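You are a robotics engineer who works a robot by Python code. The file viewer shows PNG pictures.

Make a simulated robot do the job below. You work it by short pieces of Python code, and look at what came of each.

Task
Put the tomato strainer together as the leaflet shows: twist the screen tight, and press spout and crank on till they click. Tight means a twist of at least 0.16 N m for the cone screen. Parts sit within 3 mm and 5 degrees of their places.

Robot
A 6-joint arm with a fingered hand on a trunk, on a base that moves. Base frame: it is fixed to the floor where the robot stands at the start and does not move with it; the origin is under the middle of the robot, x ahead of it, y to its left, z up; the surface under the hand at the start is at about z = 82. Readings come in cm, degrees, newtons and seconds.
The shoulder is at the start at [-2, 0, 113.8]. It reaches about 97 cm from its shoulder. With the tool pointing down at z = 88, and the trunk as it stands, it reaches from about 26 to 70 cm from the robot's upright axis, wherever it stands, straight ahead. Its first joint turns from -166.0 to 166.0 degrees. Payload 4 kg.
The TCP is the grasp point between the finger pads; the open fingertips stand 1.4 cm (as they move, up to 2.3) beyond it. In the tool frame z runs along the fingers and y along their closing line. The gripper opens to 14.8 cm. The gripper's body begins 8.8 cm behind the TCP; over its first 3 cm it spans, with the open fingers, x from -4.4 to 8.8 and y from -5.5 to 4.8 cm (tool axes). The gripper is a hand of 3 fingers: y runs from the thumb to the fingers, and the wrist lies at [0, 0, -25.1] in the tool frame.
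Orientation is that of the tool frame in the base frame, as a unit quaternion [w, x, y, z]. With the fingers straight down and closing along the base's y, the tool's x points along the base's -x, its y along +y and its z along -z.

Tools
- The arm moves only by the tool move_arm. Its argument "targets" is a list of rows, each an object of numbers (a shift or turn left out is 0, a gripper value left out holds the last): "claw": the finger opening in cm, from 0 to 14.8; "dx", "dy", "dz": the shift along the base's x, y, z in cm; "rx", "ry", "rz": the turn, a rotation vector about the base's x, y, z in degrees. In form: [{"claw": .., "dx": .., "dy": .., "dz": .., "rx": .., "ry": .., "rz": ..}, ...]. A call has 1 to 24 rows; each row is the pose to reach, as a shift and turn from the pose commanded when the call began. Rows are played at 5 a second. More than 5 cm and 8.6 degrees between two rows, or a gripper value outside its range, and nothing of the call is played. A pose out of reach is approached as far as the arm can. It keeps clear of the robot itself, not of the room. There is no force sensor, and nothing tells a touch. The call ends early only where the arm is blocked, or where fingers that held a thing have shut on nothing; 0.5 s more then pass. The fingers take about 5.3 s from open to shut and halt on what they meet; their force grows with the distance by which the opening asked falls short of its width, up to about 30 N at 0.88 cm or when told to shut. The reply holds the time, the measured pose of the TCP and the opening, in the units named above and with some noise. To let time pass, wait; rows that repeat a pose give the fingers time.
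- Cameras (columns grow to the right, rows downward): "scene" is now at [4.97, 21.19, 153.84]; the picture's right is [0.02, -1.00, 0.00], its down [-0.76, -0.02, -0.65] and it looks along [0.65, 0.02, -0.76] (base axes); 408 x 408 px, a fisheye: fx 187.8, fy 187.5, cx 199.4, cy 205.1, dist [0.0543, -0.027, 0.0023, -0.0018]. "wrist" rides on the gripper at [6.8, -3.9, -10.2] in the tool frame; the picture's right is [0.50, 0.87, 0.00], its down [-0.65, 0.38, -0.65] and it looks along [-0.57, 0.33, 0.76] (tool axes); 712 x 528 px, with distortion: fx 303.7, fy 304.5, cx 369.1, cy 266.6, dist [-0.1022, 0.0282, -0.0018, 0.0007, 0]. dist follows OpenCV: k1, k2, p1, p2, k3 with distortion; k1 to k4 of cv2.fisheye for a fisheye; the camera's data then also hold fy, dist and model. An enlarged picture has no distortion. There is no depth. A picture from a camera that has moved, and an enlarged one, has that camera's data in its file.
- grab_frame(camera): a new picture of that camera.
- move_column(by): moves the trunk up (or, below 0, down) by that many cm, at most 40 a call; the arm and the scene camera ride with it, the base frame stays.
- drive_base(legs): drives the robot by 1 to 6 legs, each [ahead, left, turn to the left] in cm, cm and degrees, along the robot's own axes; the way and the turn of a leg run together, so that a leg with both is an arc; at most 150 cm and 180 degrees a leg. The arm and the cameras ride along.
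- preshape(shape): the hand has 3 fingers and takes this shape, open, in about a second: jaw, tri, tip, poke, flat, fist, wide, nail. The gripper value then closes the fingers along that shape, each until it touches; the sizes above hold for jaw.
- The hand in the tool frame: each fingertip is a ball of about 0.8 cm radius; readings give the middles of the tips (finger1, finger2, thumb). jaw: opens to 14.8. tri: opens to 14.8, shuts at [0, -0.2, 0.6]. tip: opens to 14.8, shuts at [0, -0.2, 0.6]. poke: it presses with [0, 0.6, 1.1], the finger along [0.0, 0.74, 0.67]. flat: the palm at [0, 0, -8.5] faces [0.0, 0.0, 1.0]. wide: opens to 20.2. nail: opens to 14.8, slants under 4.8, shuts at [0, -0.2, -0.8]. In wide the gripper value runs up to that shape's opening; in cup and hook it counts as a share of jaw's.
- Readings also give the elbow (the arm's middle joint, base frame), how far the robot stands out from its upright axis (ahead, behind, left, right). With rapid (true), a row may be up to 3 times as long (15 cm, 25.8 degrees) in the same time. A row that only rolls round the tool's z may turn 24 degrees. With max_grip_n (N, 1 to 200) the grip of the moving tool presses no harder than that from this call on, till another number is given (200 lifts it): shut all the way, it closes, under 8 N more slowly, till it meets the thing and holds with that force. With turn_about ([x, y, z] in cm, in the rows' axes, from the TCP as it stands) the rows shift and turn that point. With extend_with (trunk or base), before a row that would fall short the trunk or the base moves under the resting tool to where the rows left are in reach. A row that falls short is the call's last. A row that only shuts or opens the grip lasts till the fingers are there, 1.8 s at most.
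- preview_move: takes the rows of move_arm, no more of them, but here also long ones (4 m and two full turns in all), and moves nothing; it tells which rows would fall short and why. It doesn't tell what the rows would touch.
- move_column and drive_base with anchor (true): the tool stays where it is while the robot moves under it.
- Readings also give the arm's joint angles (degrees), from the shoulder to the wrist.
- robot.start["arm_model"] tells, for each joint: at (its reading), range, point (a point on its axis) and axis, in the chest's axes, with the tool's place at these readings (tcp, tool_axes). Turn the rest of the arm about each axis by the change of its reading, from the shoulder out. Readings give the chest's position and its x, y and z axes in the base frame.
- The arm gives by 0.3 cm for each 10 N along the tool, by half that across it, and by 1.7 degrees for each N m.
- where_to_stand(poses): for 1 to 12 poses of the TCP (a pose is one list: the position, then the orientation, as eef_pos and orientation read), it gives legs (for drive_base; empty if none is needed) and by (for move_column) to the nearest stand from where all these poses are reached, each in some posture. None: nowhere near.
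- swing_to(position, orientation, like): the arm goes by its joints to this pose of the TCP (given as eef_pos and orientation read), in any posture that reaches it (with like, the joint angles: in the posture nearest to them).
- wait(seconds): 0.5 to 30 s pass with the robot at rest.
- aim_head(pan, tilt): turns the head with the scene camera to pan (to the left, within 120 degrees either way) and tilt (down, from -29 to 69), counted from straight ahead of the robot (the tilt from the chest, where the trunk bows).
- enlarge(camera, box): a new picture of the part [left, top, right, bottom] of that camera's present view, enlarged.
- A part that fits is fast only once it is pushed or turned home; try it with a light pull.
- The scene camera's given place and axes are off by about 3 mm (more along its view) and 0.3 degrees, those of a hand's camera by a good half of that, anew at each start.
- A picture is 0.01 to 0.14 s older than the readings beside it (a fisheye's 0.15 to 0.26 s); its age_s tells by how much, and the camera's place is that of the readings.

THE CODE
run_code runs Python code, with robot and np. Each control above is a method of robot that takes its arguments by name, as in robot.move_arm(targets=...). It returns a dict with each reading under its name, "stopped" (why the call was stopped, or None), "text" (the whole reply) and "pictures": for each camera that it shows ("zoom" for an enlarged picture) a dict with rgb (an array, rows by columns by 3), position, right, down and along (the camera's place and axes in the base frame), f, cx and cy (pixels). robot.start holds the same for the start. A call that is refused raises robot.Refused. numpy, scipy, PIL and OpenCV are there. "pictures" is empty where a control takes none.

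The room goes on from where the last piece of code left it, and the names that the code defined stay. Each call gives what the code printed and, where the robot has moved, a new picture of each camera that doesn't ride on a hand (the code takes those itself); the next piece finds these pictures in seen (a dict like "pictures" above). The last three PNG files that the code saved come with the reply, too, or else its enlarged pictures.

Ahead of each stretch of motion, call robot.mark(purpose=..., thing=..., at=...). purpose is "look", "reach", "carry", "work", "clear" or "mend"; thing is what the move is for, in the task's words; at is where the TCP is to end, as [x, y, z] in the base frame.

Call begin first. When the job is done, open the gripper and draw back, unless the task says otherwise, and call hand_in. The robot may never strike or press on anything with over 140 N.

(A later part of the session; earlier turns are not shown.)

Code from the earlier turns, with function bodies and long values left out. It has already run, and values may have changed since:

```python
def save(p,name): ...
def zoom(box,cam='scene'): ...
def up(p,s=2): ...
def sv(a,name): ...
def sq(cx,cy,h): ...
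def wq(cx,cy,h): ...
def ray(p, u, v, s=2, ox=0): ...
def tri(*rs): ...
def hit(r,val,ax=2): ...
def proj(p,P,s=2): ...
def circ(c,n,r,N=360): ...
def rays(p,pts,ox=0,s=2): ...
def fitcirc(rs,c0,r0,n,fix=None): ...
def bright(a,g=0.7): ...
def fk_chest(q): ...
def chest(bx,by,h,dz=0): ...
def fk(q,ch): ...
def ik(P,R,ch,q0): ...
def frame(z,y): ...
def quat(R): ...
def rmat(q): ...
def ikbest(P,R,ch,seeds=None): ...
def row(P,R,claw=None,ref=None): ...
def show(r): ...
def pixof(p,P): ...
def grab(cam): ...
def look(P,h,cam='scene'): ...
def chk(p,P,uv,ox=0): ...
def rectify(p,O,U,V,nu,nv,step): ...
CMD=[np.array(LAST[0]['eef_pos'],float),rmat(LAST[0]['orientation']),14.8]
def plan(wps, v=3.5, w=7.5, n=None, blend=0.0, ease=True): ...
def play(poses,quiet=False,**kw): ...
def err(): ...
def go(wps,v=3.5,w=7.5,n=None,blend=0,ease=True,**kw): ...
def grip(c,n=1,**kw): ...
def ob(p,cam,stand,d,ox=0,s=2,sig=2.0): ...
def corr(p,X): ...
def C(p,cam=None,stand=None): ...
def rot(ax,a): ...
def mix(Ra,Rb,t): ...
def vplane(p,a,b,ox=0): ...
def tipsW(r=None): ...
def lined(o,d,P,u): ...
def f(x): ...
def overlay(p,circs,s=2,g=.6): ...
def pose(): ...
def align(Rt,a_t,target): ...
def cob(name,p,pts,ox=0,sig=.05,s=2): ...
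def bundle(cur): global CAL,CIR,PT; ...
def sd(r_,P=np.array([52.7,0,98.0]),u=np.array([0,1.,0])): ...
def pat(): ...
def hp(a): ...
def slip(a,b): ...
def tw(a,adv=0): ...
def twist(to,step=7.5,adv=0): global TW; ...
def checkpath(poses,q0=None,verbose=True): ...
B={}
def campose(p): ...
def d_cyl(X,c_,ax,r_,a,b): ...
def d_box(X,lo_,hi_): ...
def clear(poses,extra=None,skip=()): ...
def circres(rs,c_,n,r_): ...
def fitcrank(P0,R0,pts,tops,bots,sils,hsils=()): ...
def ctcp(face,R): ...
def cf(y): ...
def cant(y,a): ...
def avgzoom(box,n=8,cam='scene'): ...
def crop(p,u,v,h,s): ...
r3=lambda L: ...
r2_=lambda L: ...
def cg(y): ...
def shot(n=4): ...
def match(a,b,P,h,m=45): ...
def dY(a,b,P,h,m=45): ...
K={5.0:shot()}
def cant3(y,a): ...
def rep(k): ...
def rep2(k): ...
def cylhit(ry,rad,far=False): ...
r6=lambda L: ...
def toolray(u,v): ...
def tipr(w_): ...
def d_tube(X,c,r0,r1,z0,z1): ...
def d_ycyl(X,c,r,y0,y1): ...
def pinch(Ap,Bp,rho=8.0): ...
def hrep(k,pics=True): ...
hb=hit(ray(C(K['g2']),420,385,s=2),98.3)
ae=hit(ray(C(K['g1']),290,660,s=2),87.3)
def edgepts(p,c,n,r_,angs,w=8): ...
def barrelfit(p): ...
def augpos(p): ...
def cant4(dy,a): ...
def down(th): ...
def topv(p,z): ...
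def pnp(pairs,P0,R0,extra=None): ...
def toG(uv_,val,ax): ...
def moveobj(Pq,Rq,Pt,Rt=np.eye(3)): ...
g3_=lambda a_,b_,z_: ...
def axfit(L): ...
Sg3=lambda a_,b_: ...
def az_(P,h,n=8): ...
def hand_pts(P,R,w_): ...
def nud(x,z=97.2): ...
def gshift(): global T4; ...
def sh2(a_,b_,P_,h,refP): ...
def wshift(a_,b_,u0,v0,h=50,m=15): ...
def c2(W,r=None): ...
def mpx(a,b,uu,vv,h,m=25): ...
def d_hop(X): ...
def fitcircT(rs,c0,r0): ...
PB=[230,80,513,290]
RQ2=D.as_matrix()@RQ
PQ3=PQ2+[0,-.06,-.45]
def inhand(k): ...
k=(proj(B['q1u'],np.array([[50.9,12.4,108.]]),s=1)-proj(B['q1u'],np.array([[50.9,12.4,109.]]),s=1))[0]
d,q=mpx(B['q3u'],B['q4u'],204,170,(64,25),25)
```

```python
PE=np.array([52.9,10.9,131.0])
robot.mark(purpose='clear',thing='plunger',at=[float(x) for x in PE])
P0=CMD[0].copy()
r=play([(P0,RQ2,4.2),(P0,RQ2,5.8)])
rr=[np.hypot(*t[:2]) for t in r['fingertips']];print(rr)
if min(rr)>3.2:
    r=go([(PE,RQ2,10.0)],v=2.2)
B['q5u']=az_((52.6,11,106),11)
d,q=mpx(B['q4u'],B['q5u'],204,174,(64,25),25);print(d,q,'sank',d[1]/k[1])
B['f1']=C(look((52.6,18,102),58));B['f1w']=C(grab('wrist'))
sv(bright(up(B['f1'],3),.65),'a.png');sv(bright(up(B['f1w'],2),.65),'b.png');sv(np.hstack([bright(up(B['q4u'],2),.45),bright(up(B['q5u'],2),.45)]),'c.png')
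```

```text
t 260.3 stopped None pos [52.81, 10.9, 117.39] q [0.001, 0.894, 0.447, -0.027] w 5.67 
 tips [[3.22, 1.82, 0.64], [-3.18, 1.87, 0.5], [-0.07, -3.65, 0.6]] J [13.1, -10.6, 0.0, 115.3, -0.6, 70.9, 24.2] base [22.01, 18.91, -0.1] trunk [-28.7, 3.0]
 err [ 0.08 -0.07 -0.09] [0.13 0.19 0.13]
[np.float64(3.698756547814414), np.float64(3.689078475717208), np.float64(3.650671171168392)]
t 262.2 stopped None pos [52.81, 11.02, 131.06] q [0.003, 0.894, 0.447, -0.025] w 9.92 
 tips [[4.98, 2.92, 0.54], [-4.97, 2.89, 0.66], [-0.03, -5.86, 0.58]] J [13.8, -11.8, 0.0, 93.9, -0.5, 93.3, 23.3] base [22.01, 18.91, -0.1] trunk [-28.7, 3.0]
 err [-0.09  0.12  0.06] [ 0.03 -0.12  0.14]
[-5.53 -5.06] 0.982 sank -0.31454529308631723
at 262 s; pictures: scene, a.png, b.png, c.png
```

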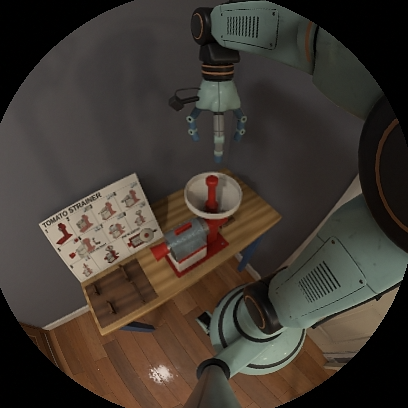

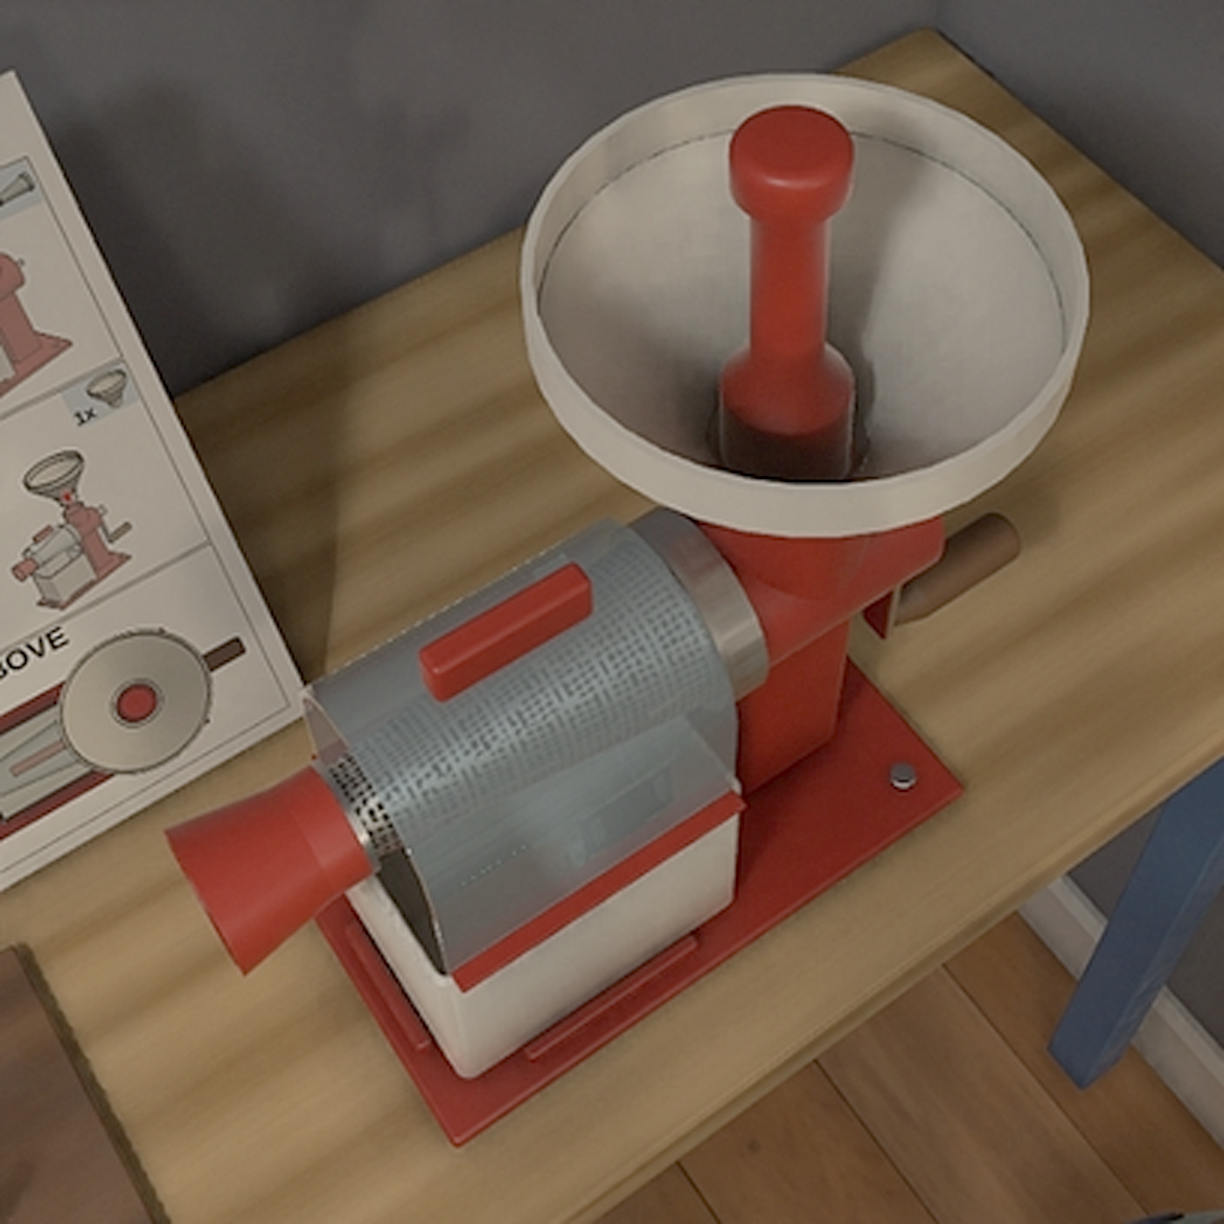

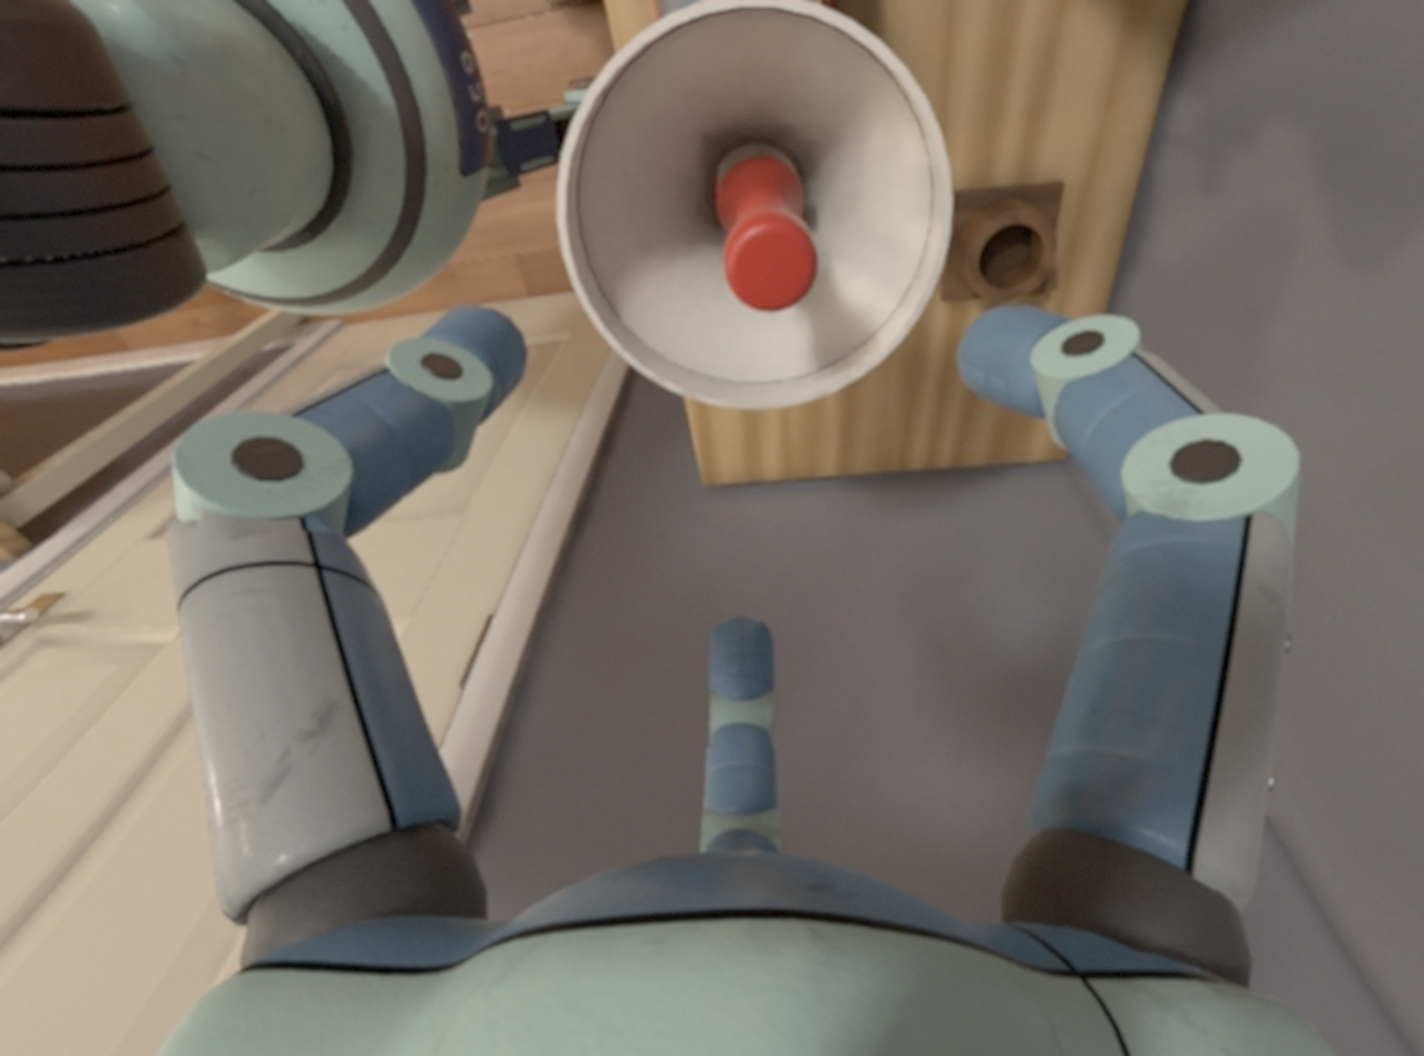

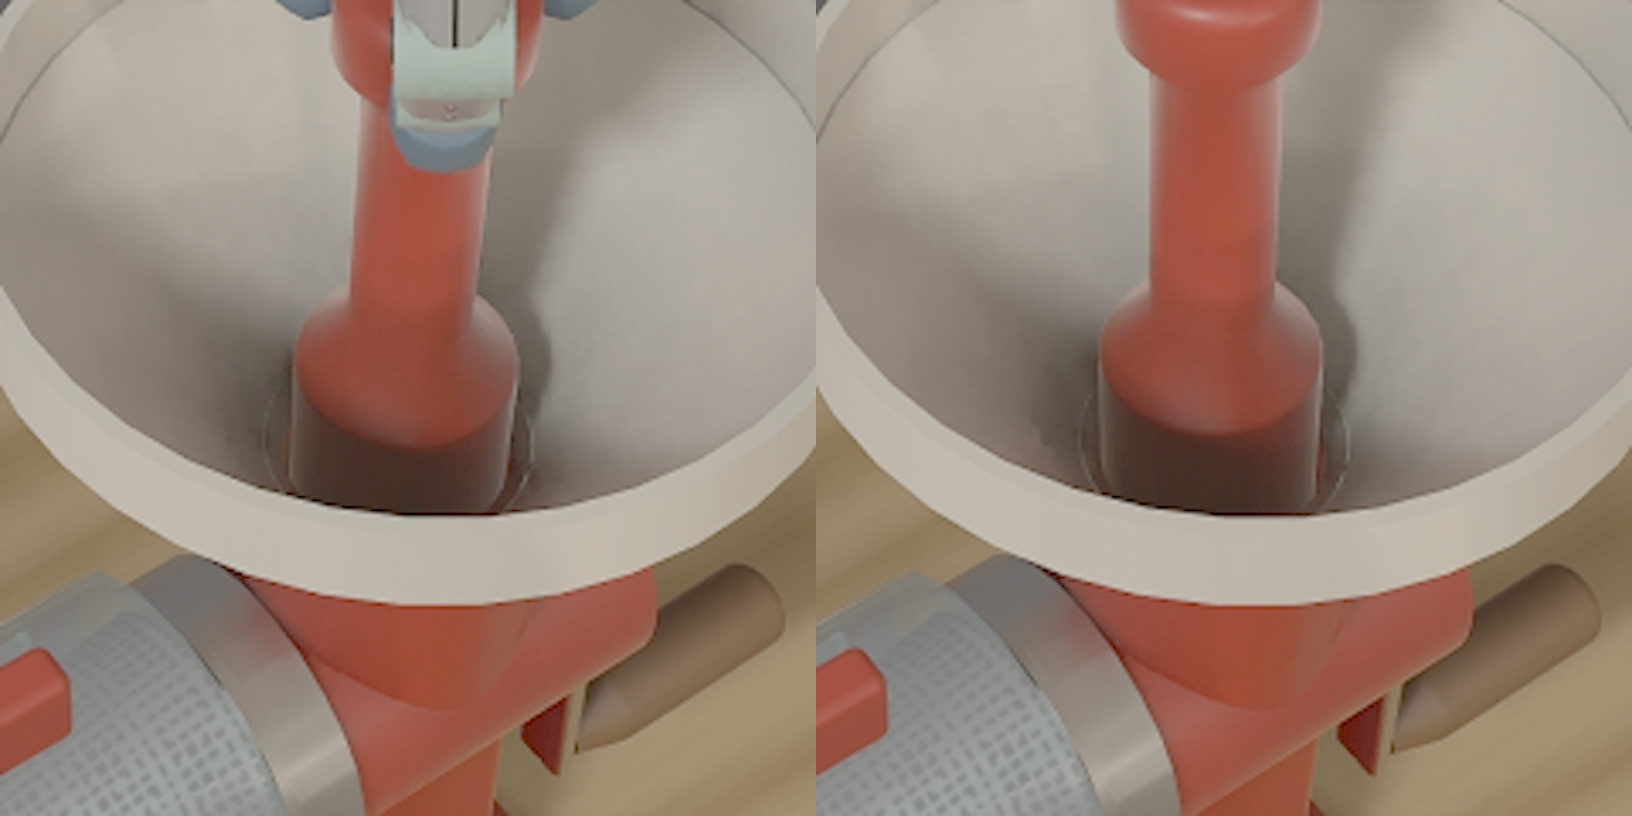

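```python
B['f2w']=C(avgzoom([300,50,462,170],6,'wrist'));B['f2s']=az_((52.7,11,111.5),27)
sv(bright(up(B['f2w'],2),.55),'a.png');sv(bright(up(B['f2s'],3),.55),'b.png')
try:
    S_=shot();print('crank',dY(K['g2'],S_,hb,6,30),dY(K['g1'],S_,ae,12,30))
except Exception as e: print(e)
try: print('guard',gshift())
except Exception as e: print(e)
```

```text
crank (1.833, -0.825, 0.78) (-0.385, -0.217, 0.99)
[-0.01  0.15] [(array([-0.4,  0. ]), 0.99), (array([-0.41, -0.02]), 0.99)]
guard None
at 262 s; pictures: a.png, b.png
```

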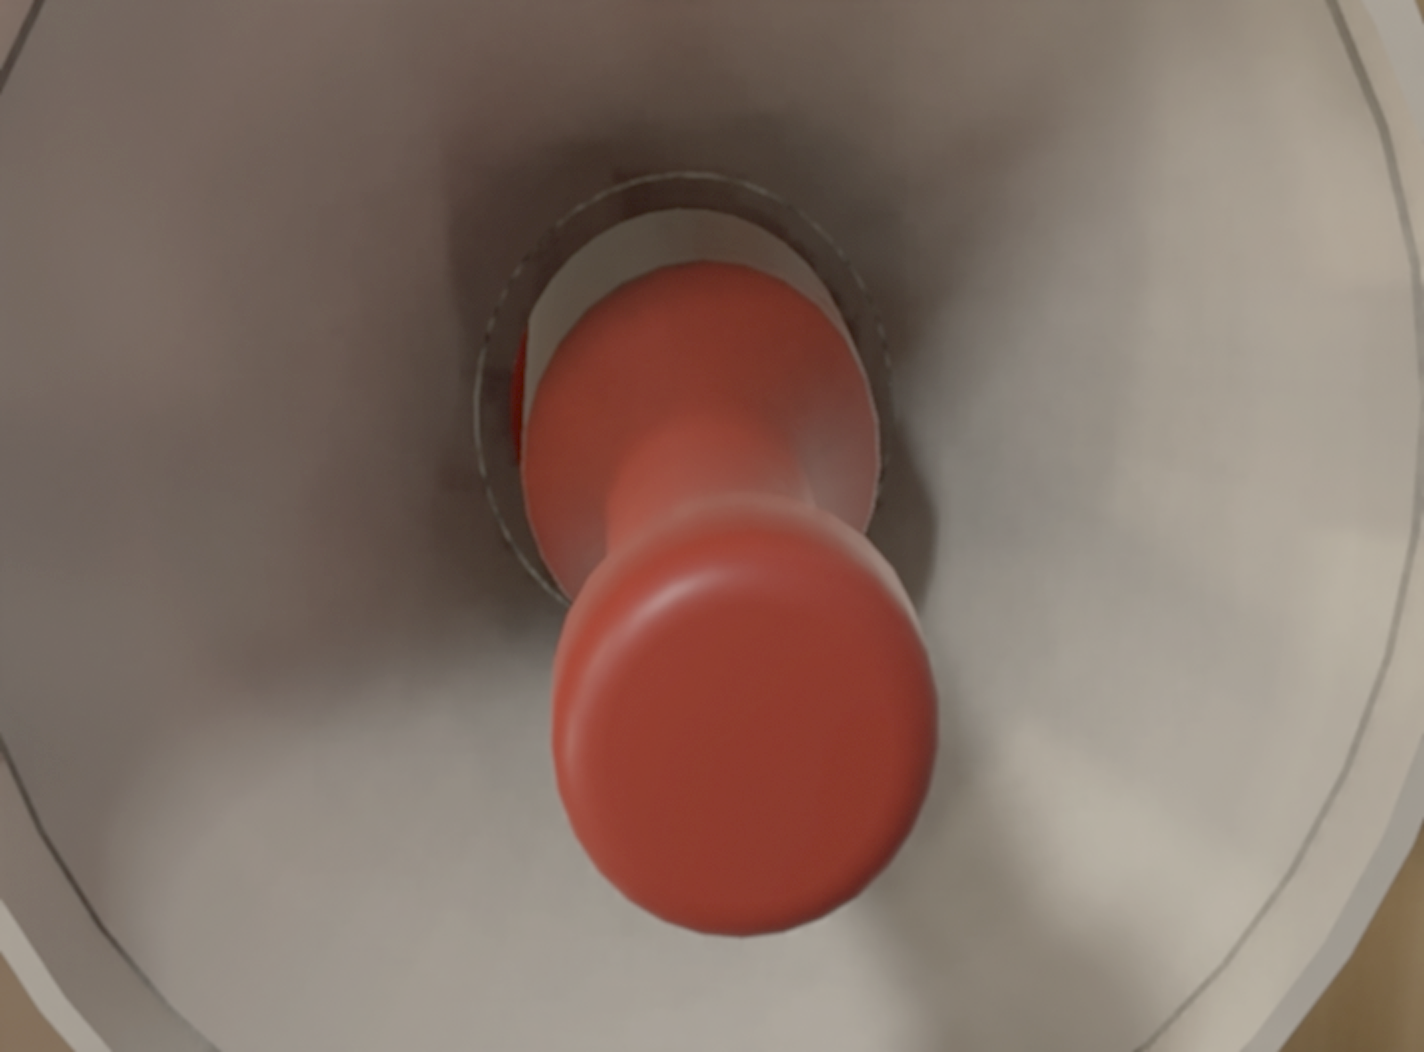

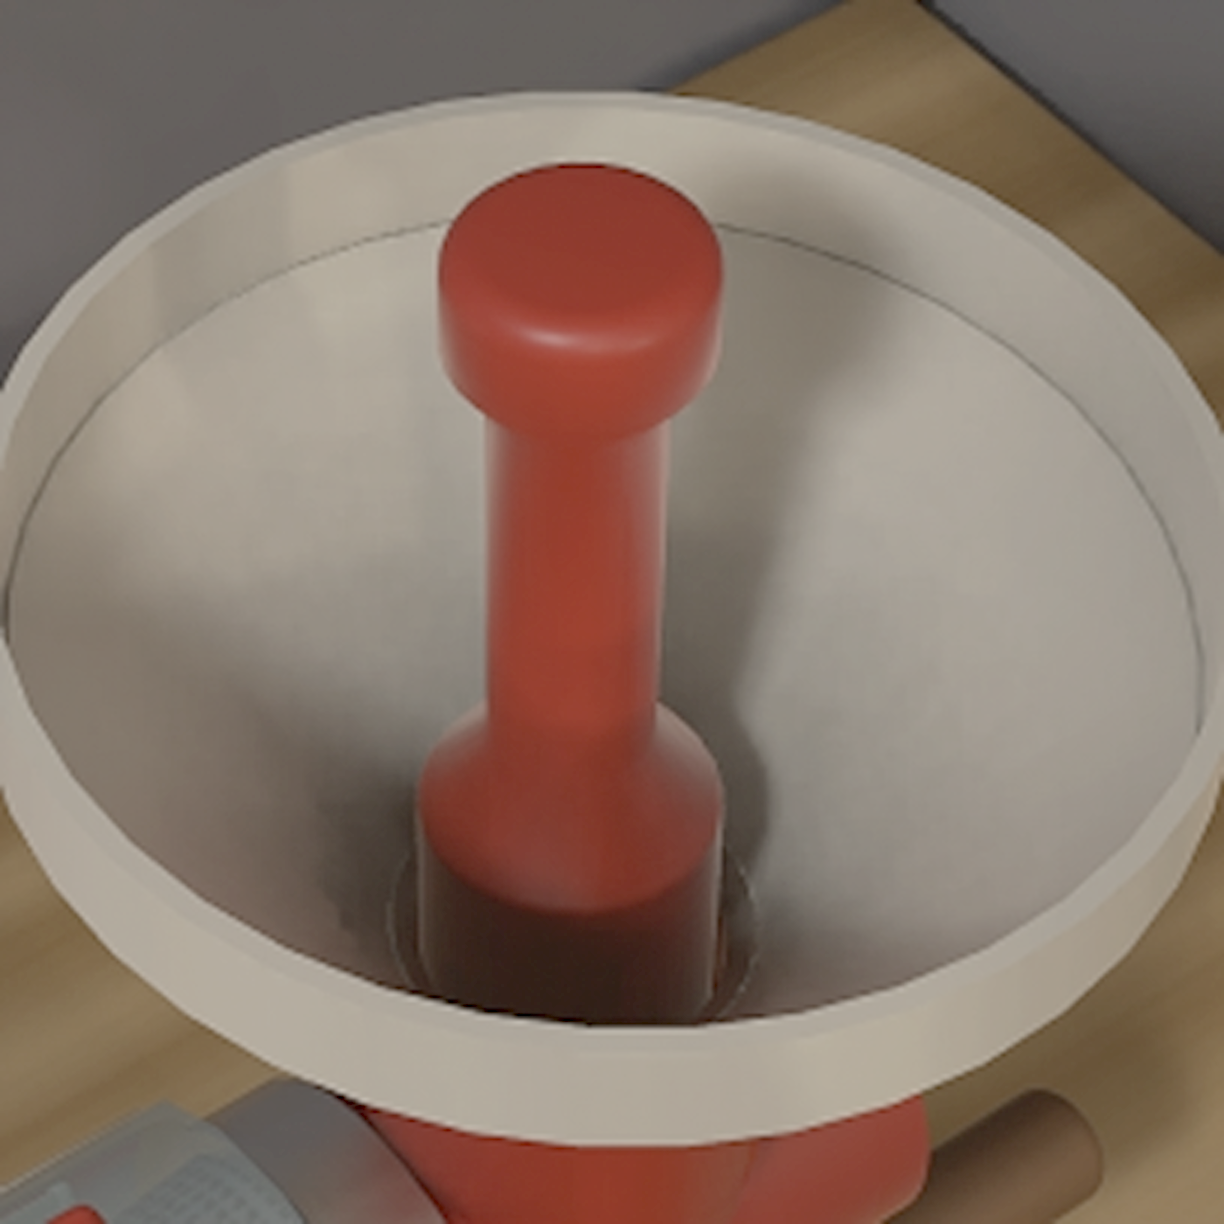

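```python
w=B['f2w'];s=B['f2s']
ring=[ray(w,*q) for q in [(476,410),(500,300),(570,212),(690,173),(790,207),(860,290),(891,400),(495,510),(550,585)]]
rs_=[ray(s,u,v,3) for u,v in [(387,915),(400,872),(402,975),(728,850),(755,890),(760,935),(740,995)]]
R0=fitcirc(ring+rs_,(52.6,11,104.7),2.7,(0,0,1));print('ring',R0)
sw=[ray(w,*q) for q in [(521,465),(545,375),(610,292),(708,260),(790,283),(850,345),(880,450),(870,525),(545,555)]]
ss=[ray(s,u,v,3) for u,v in [(417,795),(440,857),(500,900),(572,913),(645,900),(700,862),(724,800),(695,735),(450,735)]]
n_=(.04,0,1)
S0=fitcirc(sw+ss,(52.6,11,108),2.2,n_);print('shoulder',S0)
kw=[ray(w,*q) for q in [(553,745),(585,845),(650,913),(742,937),(835,907),(905,830),(938,720)]]
ks=[ray(s,u,v,3) for u,v in [(438,272),(458,215),(510,177),(580,162),(650,177),(703,215),(723,272)]]
K0=fitcirc(kw+ks,(52.6,11,118),1.75,n_);print('knob',K0)
a_=K0[0][:3]-S0[0][:3];a_/=a_[2];print('lean',np.degrees(a_[:2]),'foot',S0[0][:3]-a_*7.3)
s2=az_((52.6,11,104.6),11)
for nm,(u,v,h) in dict(handle=(370,285,22),arm=(278,345,20),barrel=(245,350,14),collar=(180,385,14)).items(): print(nm,mpx(B['o6t'],s2,u,v,h,8))
print(proj(s2,np.array([[52.6,0,90.],[52.6,1,90],[53.6,0,90]]),s=1))
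sv(np.hstack([bright(up(B['o6t'],2),.6),bright(up(s2,2),.6)]),'a.png')
LF=C(avgzoom([35,165,170,300],8));sv(bright(up(LF,3),.7),'b.png')
```

```text
ring (array([ 52.64,  10.94, 104.95,   2.7 ]), 0.114)
shoulder (array([ 52.95,  10.95, 107.52,   2.17]), 0.082)
knob (array([ 53.52,  11.07, 117.76,   1.78]), 0.065)
lean [3.21 0.66] foot [ 52.54  10.86 100.22]
handle (array([-0.44, -0.34]), 0.997)
arm (array([-0.1 , -0.05]), 0.998)
barrel (array([-0.01, -0.02]), 0.999)
collar (array([-0.04,  0.03]), 1.0)
[[357.63 276.97]
 [342.63 286.41]
 [344.69 263.65]]
at 262 s; pictures: a.png, b.png
```

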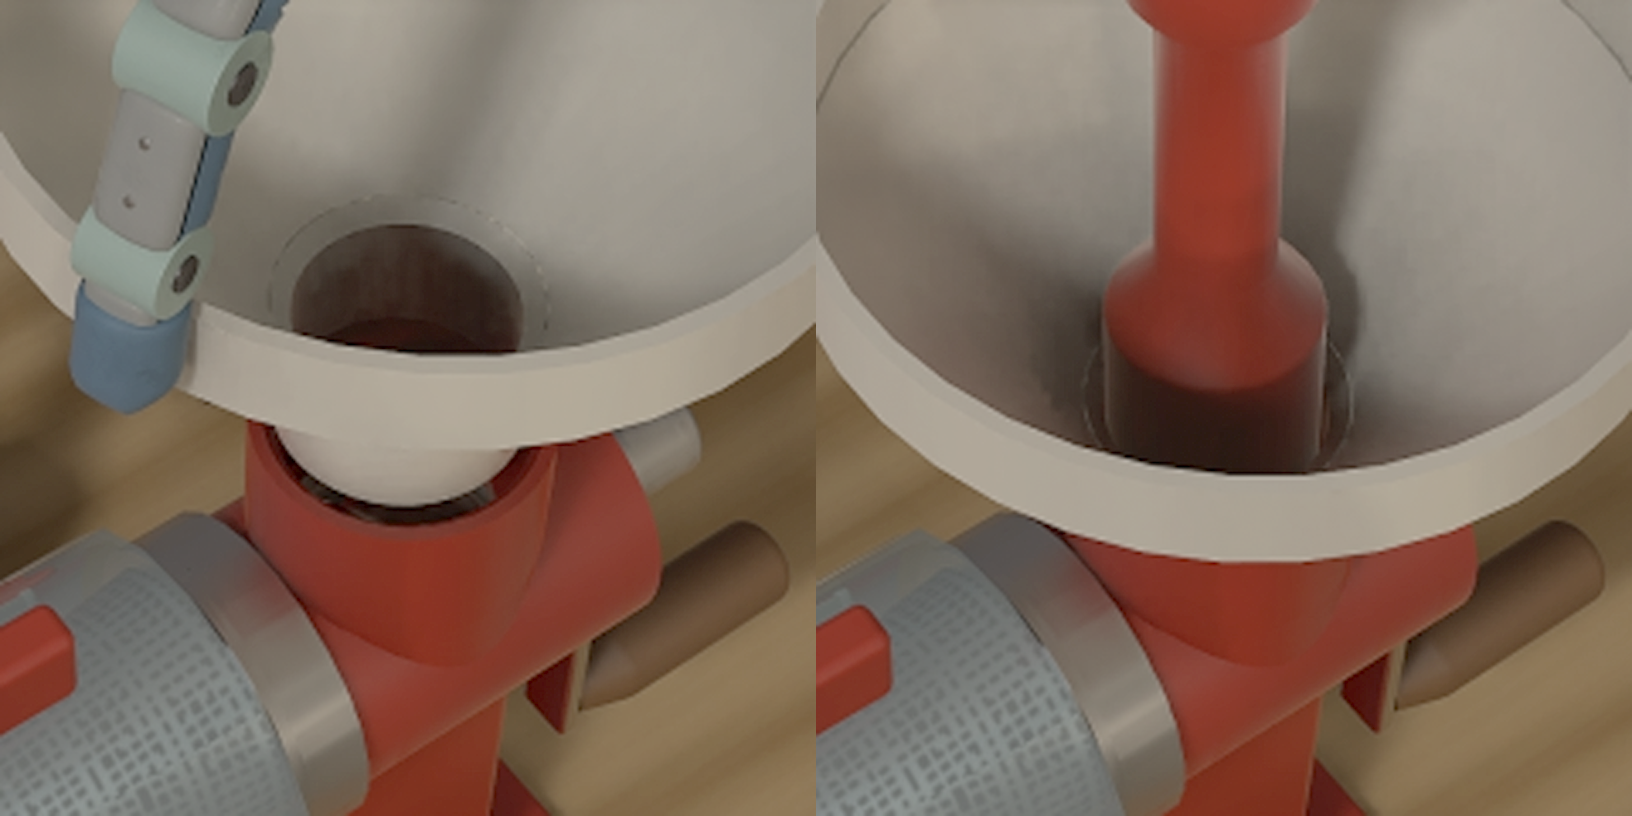

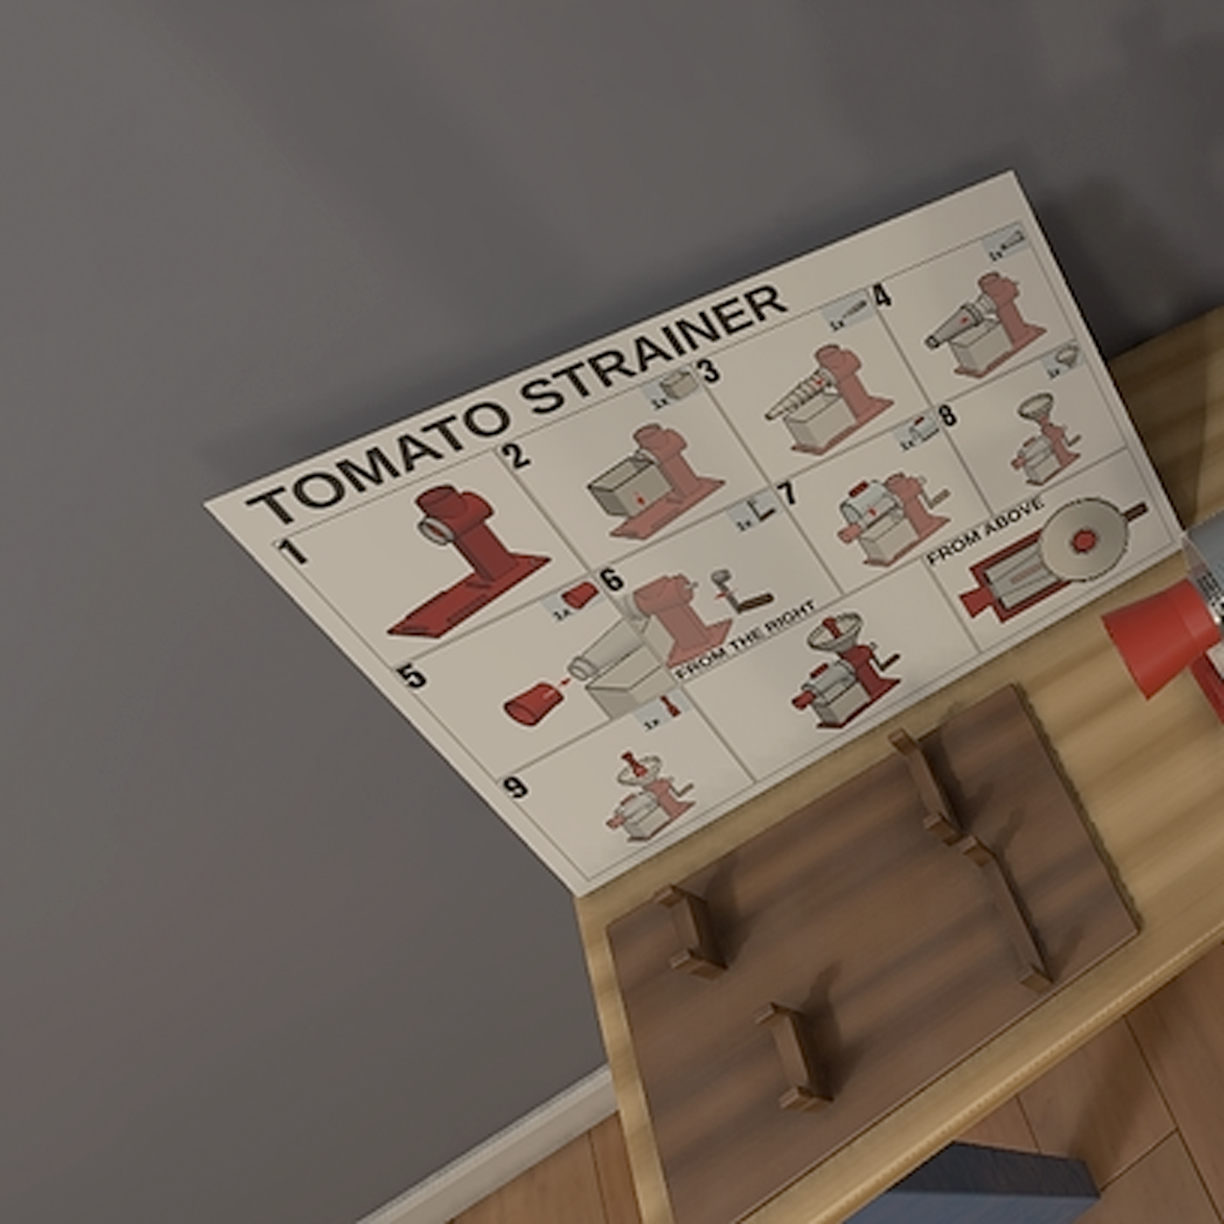

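```python
def lean(ax,ay): return rot('y',ax)@rot('x',-ay)@down(-37)
RM=lean(3.2,.66);PM=np.array([53.57,11.07,117.65])
robot.mark(purpose='mend',thing='plunger',at=[52.9,10.95,117.6])
r=go([(PM+[.1,0,3.5],RM,6.0),(PM,RM,5.0)],v=2.4,blend=.6)
B['m0w']=C(avgzoom(PB,4,'wrist'))
print('knob vs held',mpx(B['p5w'],B['m0w'],348,470,(70,30),30))
sv(np.hstack([bright(B['p5w']['rgb'],.6),bright(B['m0w']['rgb'],.6)]),'a.png');sv(bright(up(B['m0w'],2),.55),'b.png')
```

```text
t 264.7 stopped None pos [53.7, 10.98, 117.58] q [-0.005, 0.895, 0.446, -0.028] w 4.81 
 tips [[2.66, 1.57, 0.51], [-2.64, 1.46, 0.52], [0.03, -3.2, 0.59]] J [12.9, -8.9, 0.0, 113.3, 0.0, 71.9, 24.2] base [22.01, 18.91, -0.1] trunk [-28.7, 3.0]
 err [ 0.13 -0.09 -0.07] [-0.26 -0.07 -0.03]
knob vs held (array([-3.86,  5.02]), 0.68)
at 265 s; pictures: scene, a.png, b.png
```

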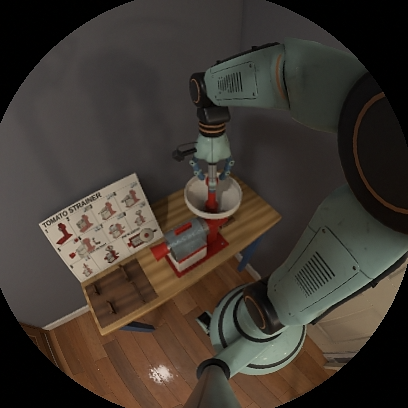

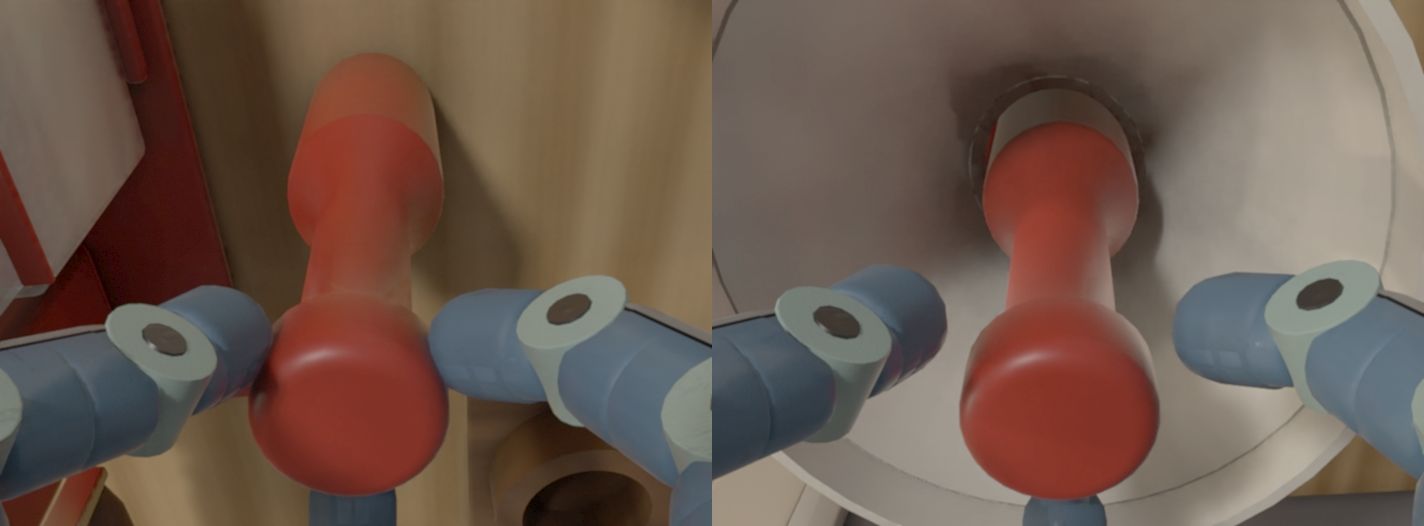

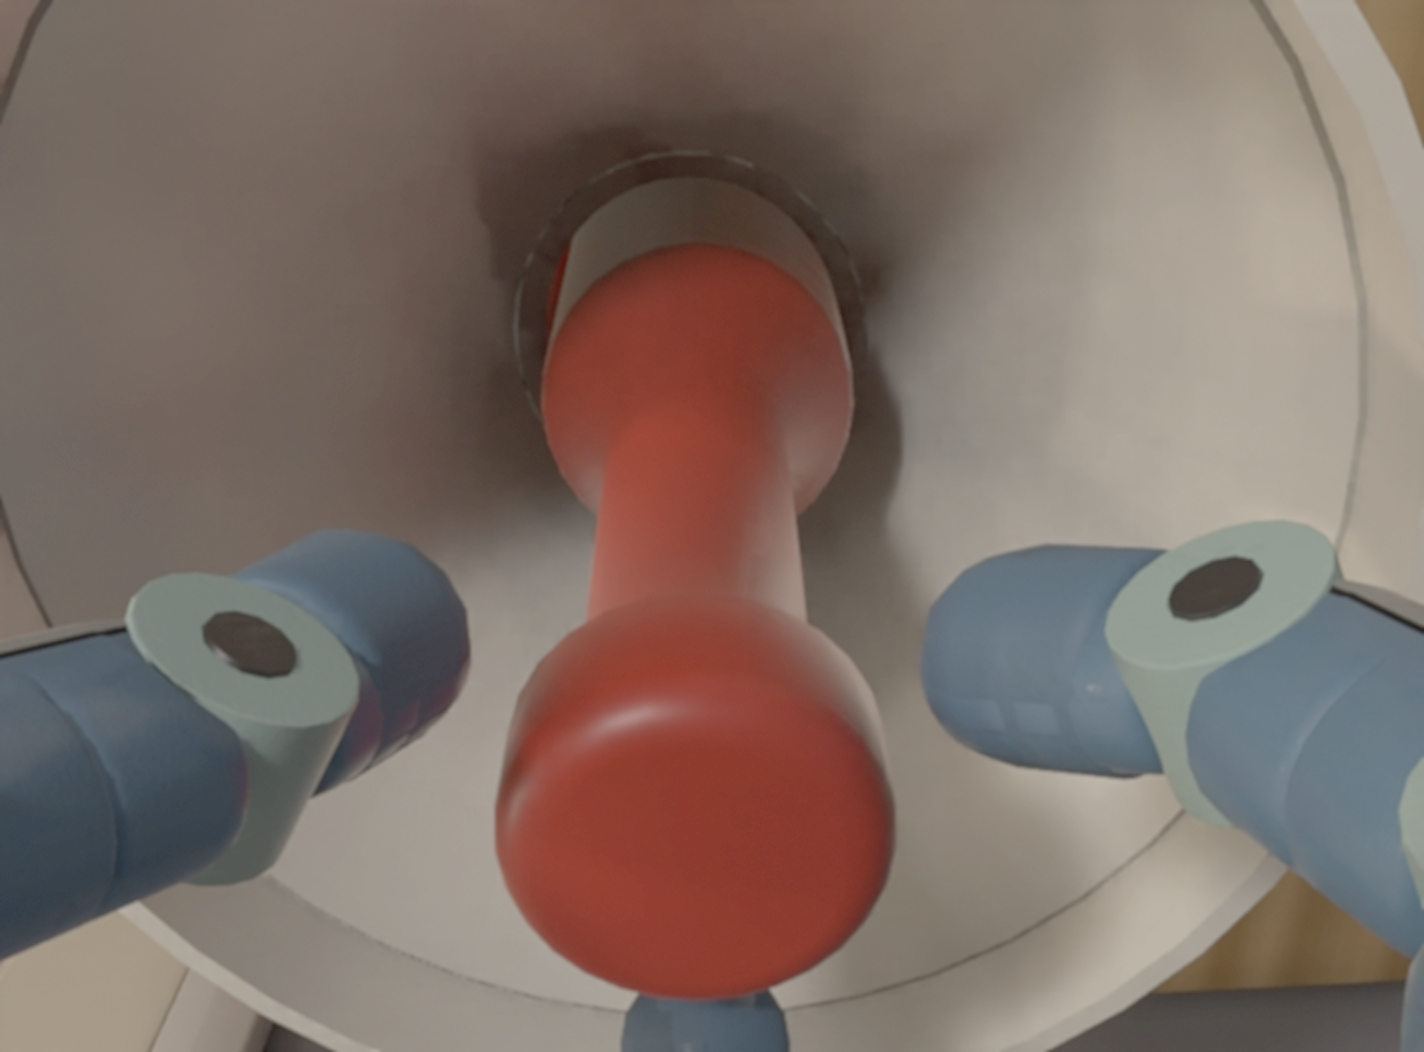

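```python
PM=PM+[-.04,-.05,0]
r=play([(PM,RM,4.4),(PM,RM,4.0),(PM,RM,3.65),(PM,RM,3.2)])
rr=[np.hypot(*t[:2]) for t in r['fingertips']];print(rr)
B['m1w']=C(avgzoom(PB,4,'wrist'))
PM2=np.array([52.86,10.91,117.95]);RM2=lean(0,0)
if min(rr)>1.9:
    r=play([(PM+[-.05,0,.25],lean(3.0,.6),3.2),(PM*.5+PM2*.5+[0,0,.15],lean(1.6,.33),3.2),(PM2,RM2,3.2)])
B['m2w']=C(avgzoom(PB,4,'wrist'));B['m2z']=C(avgzoom([295,85,455,204],6,'wrist'));B['m2s']=az_((52.7,11,111.5),27)
sv(np.hstack([bright(B['m1w']['rgb'],.6),bright(B['m2w']['rgb'],.6)]),'a.png');sv(bright(up(B['m2z'],2),.5),'b.png');sv(bright(up(B['m2s'],3),.55),'c.png')
```

```text
t 266.4 stopped None pos [53.64, 11.04, 117.52] q [-0.005, 0.895, 0.446, -0.028] w 3.65 
 tips [[2.09, 1.12, 0.48], [-1.92, 1.08, 0.49], [0.03, -2.51, 0.45]] J [13.1, -9.0, 0.0, 113.4, 0.0, 71.8, 24.0] base [22.01, 18.91, -0.1] trunk [-28.7, 3.0]
 err [ 0.11  0.02 -0.13] [-0.26 -0.07 -0.03]
[np.float64(2.3711811402758753), np.float64(2.202907170082298), np.float64(2.510179276466125)]
t 267.5 stopped None pos [52.88, 10.89, 117.85] q [-0.001, 0.895, 0.447, -0.001] w 3.53 
 tips [[2.09, 1.12, 0.48], [-1.87, 1.09, 0.53], [0.02, -2.42, 0.54]] J [14.8, -11.8, 0.0, 115.6, 1.9, 69.9, 21.7] base [22.01, 18.91, -0.1] trunk [-28.7, 3.0]
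 err [ 0.02 -0.02 -0.1 ] [0.05 0.15 0.08]
at 267 s; pictures: scene, a.png, b.png, c.png
```

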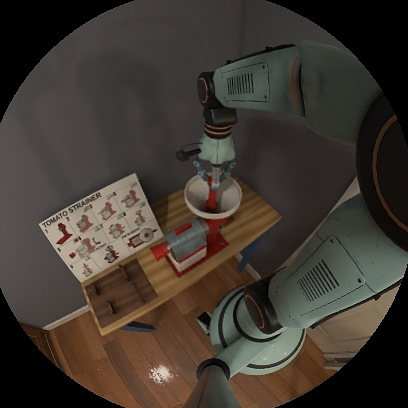

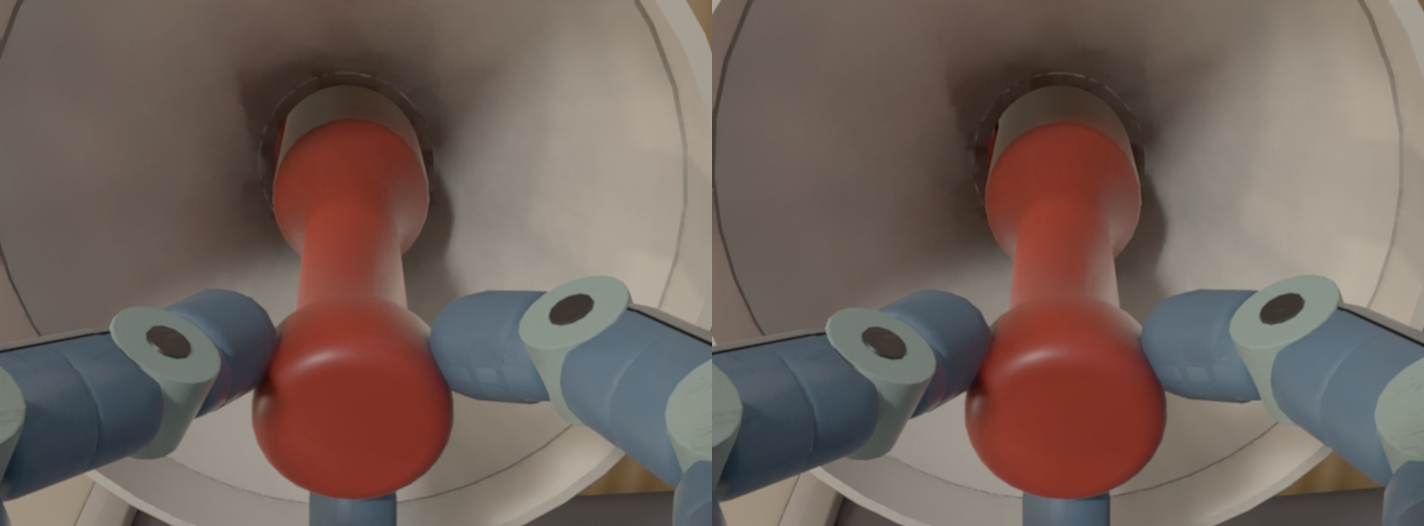

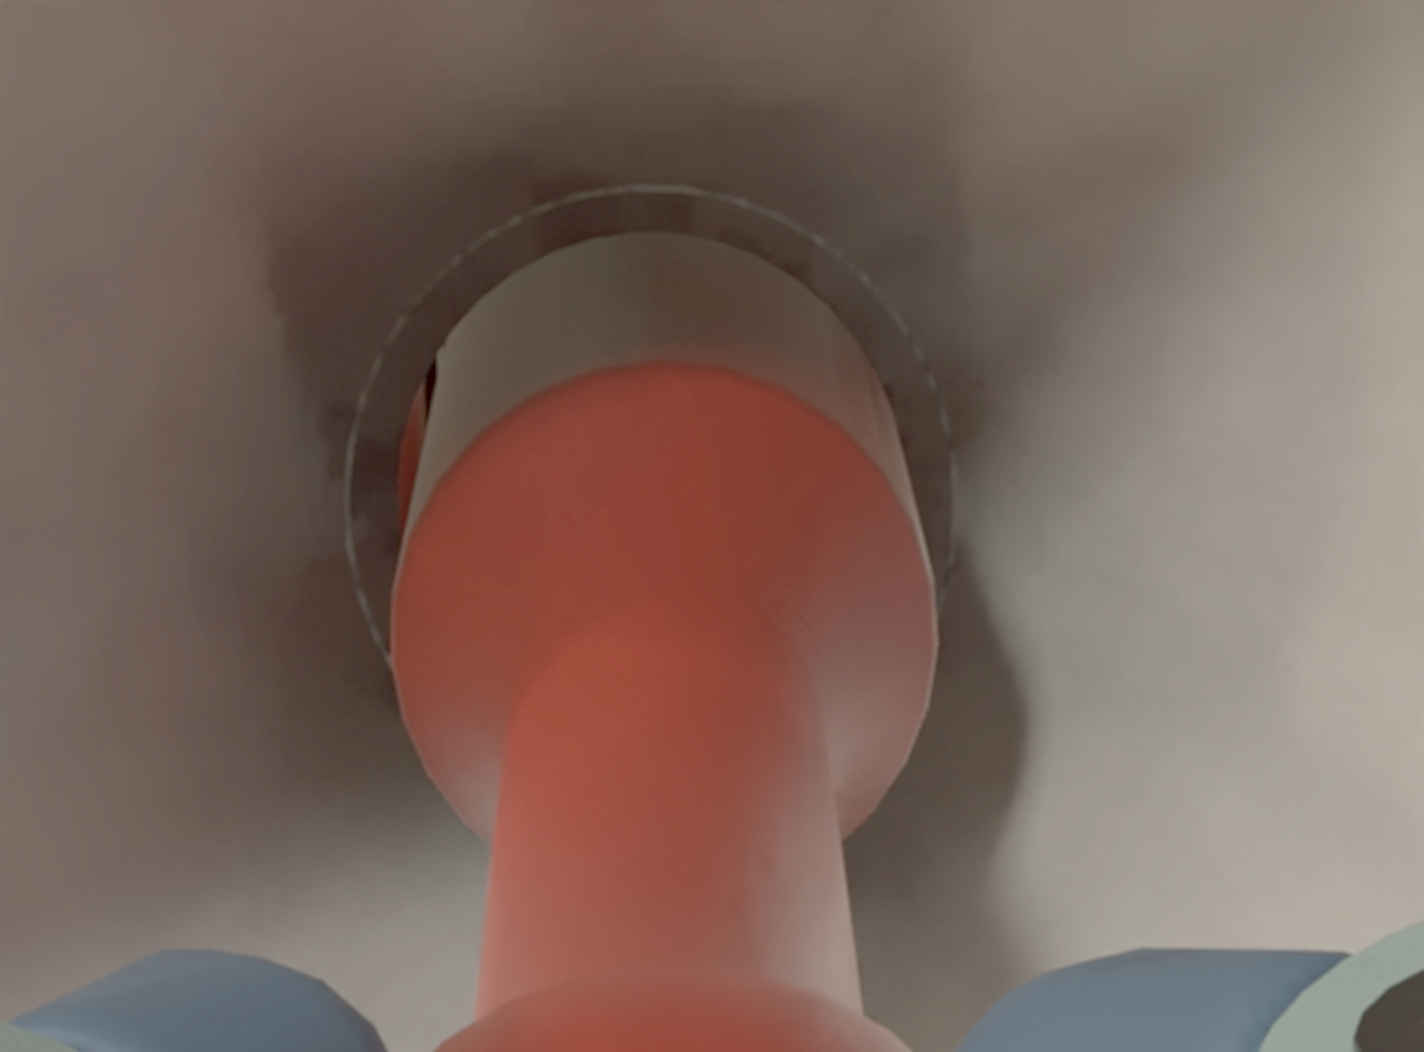

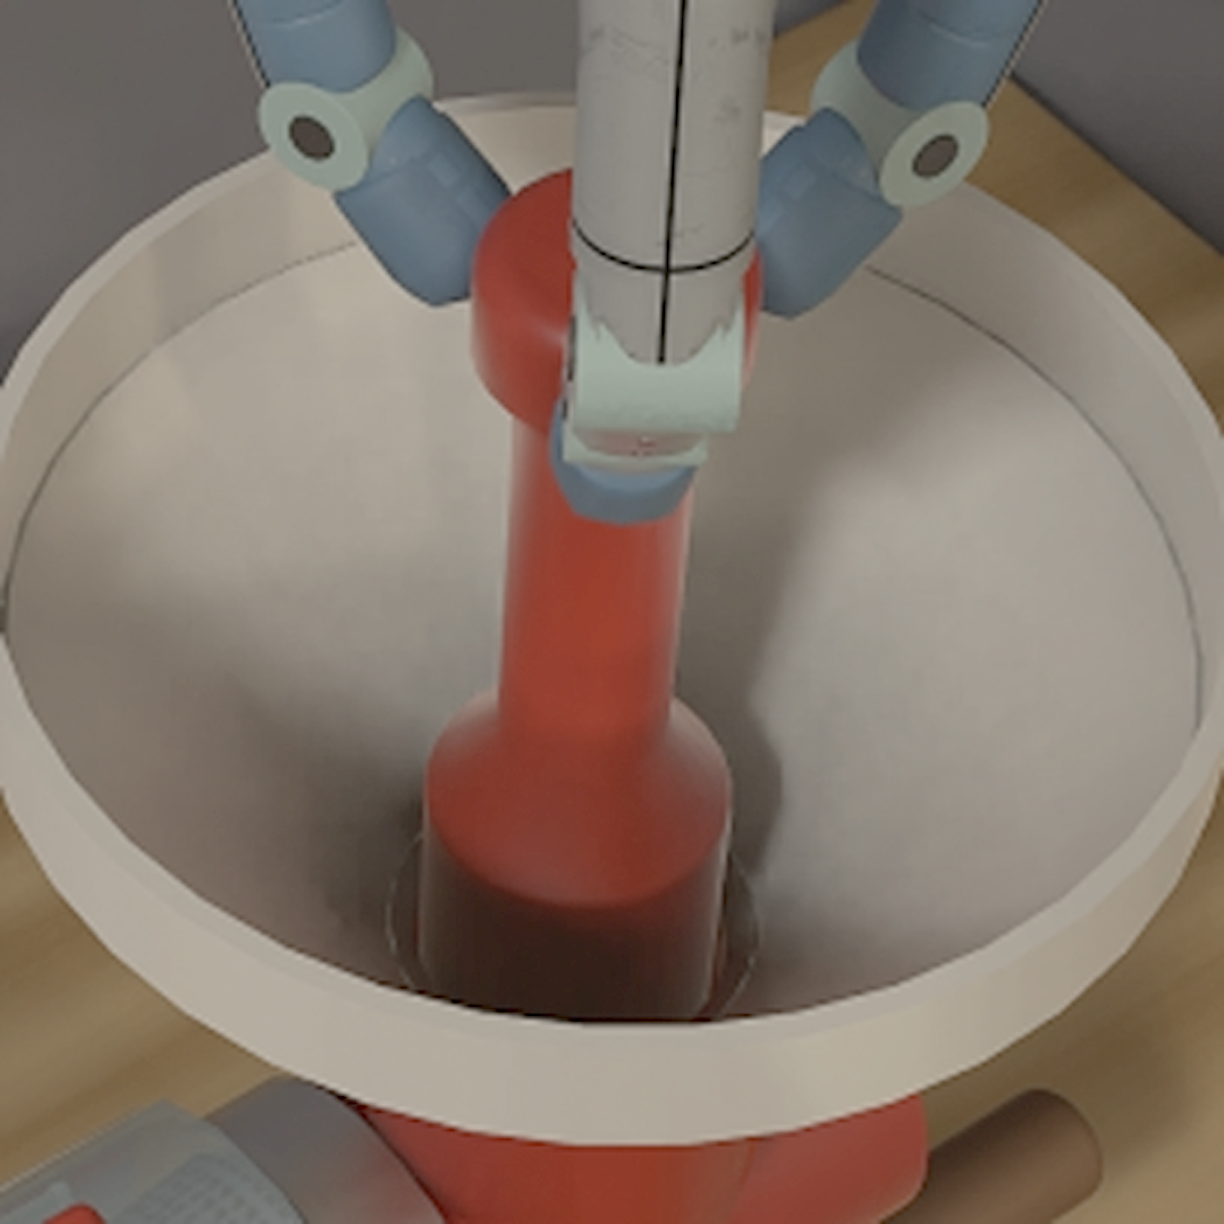

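```python
w=B['m2z'];s=B['m2s'];w2=B['m2w']
ring=[ray(w,*q) for q in [(346,500),(375,370),(455,260),(550,204),(655,187),(780,217),(880,292),(940,400),(956,500),(372,630)]]
rs_=[ray(s,u,v,3) for u,v in [(387,915),(400,870),(402,975),(732,852),(755,890),(760,935),(740,995)]]
R0=fitcirc(ring+rs_,(52.6,11,104.7),2.7,(0,0,1));print('ring',R0)
sw=[ray(w,*q) for q in [(390,640),(420,510),(520,402),(665,360),(800,397),(900,495),(938,630),(905,770),(425,765)]]
ss=[ray(s,u,v,3) for u,v in [(425,787),(447,850),(507,895),(580,908),(653,896),(708,858),(731,795),(703,728),(458,722)]]
S0=fitcirc(sw+ss,(52.6,11,108),2.2,(0,0,1));print('shoulder',S0)
kw=[ray(w2,u-712,v,1) for u,v in [(965,412),(979,452),(1018,487),(1066,498),(1113,487),(1152,452),(1167,412)]]
ks=[ray(s,u,v,3) for u,v in [(471,280),(488,225),(525,188),(572,167),(762,285)]]
K0=fitcirc(kw+ks,(52.6,11,118),1.75,(0,0,1));print('knob',K0)
a_=K0[0][:3]-S0[0][:3];a_/=a_[2];print('lean',np.degrees(a_[:2]),'foot',S0[0][:3]-a_*7.3)
for nm,(u,v,h) in dict(rim=(210,375,(40,12)),rimL=(30,95,14),handle=(350,385,14)).items(): print(nm,mpx(B['f2s'],s,u,v,h,6))
```

```text
ring (array([ 52.78,  10.89, 104.73,   2.76]), 0.029)
shoulder (array([ 52.92,  10.9 , 107.73,   2.2 ]), 0.096)
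knob (array([ 53.03,  10.86, 118.01,   1.81]), 0.101)
lean [ 0.63 -0.24] foot [ 52.84  10.93 100.43]
rim (array([-0.11, -0.44]), 0.992)
rimL (array([ 0.28, -0.7 ]), 0.998)
handle (array([-0.34, -0.32]), 0.998)
at 267 s; pictures: none, as the robot has not moved
```

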